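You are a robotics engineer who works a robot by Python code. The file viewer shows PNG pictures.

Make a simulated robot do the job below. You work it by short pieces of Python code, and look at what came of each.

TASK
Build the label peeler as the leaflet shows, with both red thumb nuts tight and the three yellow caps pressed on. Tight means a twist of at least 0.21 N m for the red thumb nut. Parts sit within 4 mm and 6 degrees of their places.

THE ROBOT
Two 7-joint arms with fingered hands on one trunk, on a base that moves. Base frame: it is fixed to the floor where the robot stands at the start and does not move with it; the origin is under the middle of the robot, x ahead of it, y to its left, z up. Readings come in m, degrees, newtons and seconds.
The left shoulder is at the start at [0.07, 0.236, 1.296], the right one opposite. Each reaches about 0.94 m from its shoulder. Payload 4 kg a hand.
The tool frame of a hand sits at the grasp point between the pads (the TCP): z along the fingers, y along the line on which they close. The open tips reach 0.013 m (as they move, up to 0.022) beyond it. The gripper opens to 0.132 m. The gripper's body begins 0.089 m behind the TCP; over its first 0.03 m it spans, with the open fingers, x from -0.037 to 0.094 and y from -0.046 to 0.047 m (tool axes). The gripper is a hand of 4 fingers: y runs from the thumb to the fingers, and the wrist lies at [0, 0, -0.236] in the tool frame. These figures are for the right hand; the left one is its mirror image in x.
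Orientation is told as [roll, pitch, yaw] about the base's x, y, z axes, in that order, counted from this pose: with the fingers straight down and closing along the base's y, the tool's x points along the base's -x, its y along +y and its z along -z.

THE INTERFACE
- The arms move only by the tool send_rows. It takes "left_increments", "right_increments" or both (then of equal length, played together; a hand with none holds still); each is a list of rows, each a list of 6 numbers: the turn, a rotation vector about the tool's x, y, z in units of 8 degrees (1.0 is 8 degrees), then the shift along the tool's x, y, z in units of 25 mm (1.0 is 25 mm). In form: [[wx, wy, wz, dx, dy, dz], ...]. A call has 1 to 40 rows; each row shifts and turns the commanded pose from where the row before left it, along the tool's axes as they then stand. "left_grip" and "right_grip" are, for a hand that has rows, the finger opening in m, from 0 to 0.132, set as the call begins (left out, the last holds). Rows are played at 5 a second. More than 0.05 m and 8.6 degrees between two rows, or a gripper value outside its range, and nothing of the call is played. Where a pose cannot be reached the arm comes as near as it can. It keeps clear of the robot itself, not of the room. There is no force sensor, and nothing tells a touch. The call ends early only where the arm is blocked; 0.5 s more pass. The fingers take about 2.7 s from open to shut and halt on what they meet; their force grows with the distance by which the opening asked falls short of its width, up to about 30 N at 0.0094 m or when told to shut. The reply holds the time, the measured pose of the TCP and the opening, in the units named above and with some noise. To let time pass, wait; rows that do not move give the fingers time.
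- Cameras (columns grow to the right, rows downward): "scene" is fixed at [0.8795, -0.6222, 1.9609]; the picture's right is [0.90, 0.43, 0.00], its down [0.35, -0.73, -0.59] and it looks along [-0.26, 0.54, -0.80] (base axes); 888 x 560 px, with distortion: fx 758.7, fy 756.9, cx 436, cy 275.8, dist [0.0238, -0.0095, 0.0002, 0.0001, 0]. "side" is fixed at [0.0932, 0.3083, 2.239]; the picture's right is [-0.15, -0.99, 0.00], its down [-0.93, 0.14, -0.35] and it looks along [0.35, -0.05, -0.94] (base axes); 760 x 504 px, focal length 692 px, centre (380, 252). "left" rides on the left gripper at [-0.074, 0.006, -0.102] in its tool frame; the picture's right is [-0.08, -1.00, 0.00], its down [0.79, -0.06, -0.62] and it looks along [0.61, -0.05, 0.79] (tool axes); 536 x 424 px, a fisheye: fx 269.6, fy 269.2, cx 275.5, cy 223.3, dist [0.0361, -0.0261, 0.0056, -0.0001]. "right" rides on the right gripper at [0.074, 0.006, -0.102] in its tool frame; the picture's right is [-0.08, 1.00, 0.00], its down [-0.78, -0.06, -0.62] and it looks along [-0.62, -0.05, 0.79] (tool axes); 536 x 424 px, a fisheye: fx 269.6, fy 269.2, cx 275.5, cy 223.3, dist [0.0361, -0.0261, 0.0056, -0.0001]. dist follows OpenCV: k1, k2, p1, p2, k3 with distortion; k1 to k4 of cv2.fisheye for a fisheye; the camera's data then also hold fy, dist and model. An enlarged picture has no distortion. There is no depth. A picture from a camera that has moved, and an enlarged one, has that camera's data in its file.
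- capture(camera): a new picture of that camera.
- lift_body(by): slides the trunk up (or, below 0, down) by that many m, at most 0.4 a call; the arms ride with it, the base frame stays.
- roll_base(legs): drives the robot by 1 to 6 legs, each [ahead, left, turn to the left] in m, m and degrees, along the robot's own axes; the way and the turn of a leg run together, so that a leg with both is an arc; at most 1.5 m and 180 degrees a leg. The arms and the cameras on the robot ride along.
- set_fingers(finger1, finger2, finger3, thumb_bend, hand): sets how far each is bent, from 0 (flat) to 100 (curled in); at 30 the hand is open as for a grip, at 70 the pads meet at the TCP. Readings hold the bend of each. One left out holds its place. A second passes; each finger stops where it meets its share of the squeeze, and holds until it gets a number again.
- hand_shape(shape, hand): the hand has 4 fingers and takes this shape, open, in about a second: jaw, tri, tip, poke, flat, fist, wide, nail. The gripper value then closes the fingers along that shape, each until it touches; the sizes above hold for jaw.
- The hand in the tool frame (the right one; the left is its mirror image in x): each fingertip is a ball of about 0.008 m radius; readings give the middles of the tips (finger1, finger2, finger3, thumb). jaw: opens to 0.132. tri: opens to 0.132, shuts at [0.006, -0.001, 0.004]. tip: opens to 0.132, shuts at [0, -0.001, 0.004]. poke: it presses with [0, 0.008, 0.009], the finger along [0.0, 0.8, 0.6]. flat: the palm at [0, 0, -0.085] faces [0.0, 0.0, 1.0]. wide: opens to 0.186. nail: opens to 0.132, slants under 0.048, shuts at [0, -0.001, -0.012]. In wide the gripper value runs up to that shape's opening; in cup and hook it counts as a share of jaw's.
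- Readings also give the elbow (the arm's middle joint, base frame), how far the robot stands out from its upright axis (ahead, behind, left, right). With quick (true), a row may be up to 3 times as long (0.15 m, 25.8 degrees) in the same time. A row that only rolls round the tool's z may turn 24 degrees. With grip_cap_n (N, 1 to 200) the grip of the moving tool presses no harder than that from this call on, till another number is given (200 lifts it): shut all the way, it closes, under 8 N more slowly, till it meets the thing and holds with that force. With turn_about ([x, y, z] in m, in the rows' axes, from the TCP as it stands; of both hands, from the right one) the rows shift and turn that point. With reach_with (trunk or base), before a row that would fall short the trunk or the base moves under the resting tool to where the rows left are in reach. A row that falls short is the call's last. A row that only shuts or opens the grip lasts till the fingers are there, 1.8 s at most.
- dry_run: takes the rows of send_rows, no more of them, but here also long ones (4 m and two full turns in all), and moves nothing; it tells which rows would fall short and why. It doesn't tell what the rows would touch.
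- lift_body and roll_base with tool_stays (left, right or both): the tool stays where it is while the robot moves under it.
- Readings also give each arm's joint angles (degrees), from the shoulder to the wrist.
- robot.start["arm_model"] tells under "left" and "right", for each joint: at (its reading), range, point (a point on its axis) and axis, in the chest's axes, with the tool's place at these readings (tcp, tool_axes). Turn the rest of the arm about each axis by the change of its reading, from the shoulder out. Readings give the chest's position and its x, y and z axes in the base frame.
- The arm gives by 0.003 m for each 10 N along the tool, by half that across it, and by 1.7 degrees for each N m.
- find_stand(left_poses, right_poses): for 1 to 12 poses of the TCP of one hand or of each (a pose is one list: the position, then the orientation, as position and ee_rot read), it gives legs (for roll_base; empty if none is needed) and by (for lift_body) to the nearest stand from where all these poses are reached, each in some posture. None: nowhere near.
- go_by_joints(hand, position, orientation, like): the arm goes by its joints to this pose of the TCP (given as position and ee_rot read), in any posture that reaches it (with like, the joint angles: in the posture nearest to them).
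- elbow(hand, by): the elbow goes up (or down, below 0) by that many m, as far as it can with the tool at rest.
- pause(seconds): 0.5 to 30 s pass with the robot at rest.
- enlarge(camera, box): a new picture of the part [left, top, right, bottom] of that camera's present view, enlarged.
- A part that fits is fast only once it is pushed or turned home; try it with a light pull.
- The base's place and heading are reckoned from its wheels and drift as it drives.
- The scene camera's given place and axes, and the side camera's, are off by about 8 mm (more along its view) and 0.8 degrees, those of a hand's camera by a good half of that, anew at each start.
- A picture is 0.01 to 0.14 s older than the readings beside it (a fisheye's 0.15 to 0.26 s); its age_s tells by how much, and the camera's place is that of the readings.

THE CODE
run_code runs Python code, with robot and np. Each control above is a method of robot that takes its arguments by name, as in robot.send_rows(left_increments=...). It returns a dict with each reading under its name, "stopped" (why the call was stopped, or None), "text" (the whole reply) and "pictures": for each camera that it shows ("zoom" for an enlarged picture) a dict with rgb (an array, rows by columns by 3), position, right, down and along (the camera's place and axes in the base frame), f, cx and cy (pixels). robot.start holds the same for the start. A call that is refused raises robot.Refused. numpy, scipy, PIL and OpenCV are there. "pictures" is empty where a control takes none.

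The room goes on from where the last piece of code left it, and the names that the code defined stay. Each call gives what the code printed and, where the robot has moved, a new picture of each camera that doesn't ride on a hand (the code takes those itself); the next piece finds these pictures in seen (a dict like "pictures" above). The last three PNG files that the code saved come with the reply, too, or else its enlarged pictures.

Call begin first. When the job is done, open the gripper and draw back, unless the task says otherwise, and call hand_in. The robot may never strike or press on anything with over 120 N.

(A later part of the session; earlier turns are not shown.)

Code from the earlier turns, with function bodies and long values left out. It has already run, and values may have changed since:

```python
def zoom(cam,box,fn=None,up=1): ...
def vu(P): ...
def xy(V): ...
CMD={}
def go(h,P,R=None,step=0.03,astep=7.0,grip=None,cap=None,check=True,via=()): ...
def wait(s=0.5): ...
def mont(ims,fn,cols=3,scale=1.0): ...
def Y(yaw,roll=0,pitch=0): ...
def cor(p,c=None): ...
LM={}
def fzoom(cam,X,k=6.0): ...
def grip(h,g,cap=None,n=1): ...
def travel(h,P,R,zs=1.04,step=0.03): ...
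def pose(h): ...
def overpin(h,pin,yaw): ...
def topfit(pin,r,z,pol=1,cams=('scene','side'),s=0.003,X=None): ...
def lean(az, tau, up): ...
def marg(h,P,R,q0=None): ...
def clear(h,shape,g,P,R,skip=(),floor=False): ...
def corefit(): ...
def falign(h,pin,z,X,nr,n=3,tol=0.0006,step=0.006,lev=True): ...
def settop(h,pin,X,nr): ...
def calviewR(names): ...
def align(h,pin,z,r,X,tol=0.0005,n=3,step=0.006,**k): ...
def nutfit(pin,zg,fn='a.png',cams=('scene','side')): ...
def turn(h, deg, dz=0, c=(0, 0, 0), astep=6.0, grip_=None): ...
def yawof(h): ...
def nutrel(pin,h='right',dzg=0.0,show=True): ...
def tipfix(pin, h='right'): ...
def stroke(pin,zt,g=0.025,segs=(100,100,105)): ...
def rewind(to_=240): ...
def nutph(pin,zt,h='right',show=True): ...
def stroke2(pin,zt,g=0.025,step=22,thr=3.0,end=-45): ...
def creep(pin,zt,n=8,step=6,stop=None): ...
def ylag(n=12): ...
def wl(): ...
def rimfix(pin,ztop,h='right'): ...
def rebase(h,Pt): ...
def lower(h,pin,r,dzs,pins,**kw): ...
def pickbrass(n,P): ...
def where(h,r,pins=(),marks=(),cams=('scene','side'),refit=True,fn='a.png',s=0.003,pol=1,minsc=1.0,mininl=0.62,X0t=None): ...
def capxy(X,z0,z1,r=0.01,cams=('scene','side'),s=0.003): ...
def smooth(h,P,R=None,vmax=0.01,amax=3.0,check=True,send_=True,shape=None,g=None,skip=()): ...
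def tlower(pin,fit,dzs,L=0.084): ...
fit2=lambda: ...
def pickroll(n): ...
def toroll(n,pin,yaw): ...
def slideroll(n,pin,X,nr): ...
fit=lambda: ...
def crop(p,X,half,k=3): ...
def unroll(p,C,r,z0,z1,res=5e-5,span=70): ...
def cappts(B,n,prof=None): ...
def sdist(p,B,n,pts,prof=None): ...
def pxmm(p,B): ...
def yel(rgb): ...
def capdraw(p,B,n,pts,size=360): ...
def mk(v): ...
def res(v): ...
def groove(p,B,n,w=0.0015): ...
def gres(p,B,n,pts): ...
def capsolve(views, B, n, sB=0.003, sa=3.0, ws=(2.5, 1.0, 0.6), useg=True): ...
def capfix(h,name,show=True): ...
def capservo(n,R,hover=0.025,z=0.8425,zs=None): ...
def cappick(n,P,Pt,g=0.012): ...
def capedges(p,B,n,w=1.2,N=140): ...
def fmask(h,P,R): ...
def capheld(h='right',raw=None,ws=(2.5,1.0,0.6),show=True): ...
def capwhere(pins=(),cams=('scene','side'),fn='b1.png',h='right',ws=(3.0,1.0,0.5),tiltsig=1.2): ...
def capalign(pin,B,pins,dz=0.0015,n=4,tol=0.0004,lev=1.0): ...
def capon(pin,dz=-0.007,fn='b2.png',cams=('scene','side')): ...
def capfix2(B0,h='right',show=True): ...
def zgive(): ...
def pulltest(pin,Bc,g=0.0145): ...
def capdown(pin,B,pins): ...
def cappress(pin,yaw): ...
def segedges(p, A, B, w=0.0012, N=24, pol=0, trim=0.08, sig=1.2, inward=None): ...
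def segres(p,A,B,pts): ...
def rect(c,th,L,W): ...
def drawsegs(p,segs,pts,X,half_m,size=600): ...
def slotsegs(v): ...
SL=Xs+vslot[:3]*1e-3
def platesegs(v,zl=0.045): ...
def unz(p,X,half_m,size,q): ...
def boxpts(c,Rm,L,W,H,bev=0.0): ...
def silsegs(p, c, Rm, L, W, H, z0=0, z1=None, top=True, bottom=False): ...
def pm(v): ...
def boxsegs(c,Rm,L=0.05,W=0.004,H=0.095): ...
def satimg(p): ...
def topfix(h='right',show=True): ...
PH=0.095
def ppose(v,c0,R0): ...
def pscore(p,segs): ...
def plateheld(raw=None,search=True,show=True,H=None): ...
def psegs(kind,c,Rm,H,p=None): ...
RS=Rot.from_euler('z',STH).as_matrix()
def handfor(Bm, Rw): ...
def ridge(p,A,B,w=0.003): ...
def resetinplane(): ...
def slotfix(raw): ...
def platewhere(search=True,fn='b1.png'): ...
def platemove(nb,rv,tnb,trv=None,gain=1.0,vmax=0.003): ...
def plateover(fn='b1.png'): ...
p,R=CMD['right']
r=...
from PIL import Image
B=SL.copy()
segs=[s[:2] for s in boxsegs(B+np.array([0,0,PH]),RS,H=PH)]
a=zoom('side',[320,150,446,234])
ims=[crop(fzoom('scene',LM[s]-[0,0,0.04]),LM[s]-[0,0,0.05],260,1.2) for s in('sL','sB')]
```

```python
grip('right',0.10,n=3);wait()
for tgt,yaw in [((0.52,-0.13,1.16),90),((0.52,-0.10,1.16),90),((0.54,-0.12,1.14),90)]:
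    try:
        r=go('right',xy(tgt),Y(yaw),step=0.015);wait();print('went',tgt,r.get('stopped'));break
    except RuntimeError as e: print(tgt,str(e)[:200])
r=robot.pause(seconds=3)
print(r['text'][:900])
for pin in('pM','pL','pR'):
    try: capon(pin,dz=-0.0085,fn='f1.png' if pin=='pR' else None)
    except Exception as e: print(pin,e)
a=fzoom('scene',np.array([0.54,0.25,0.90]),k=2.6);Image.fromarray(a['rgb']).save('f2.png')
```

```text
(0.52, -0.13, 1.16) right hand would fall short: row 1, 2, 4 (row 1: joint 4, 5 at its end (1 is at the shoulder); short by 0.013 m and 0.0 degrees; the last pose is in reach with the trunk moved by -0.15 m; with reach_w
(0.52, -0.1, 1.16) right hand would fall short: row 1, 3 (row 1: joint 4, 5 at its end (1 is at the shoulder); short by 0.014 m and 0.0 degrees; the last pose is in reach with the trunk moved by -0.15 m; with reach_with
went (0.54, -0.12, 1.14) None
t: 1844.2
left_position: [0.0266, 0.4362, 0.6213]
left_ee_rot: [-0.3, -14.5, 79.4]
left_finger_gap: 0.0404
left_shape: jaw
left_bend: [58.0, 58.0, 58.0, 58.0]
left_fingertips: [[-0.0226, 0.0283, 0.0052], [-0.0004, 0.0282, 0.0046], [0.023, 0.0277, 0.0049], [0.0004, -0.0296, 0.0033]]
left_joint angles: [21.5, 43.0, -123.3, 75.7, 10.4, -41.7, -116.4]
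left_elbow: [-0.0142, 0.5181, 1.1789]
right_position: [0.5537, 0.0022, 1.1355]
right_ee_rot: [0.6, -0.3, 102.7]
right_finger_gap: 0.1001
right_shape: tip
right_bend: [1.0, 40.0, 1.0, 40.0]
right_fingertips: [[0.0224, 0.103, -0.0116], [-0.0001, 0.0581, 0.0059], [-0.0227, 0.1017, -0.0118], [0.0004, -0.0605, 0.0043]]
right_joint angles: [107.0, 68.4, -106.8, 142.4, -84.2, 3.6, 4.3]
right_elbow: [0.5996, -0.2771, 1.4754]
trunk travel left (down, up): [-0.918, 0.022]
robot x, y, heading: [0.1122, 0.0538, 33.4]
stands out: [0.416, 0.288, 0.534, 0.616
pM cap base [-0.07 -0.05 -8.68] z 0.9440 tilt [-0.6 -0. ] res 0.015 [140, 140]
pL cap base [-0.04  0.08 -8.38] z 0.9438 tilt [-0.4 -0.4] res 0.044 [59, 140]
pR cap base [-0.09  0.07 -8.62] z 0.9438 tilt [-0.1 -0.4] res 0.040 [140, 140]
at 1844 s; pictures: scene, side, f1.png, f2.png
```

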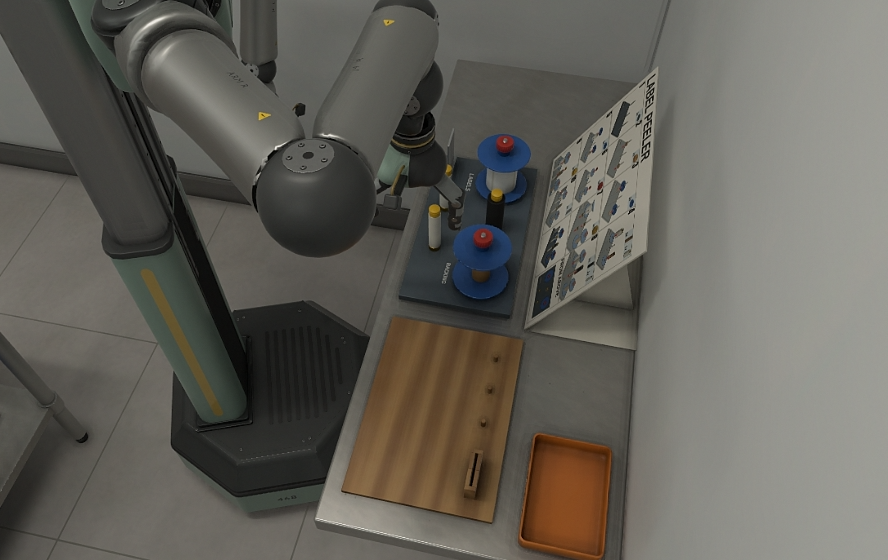

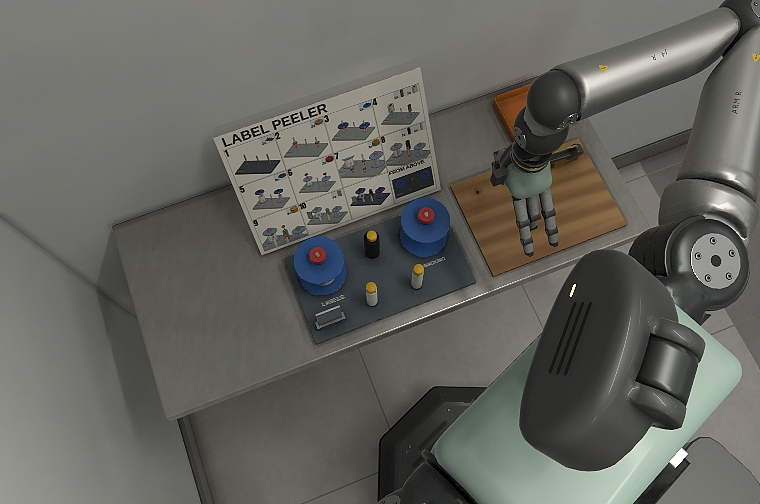

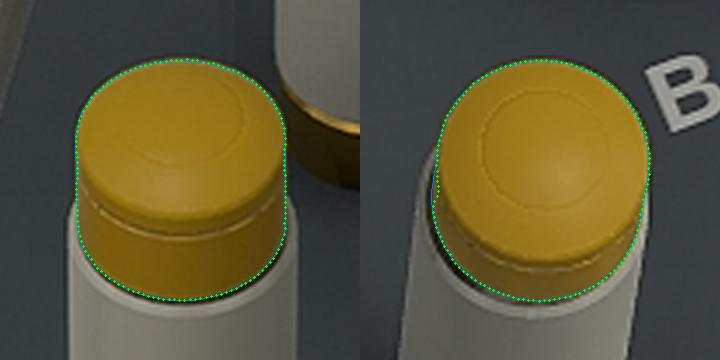

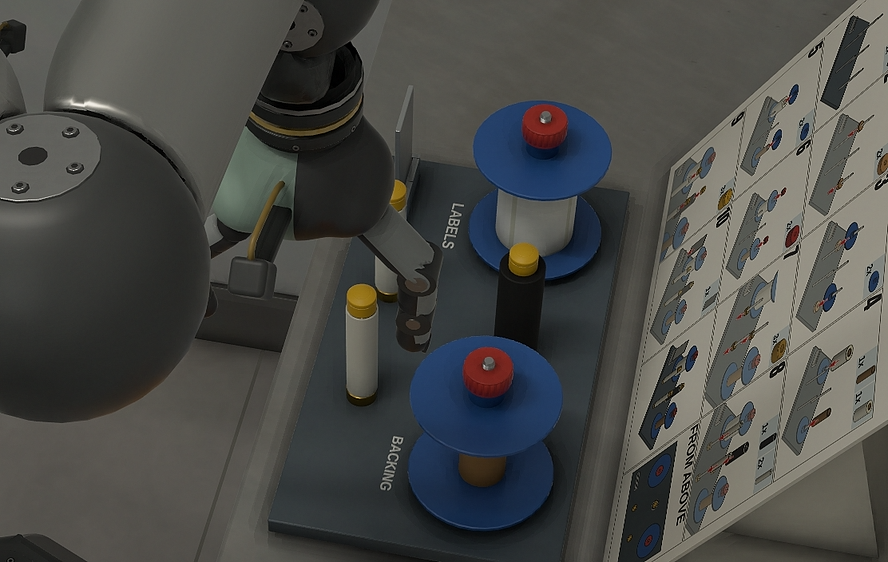

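Request:
hand_in()

```text
Handed in.
```

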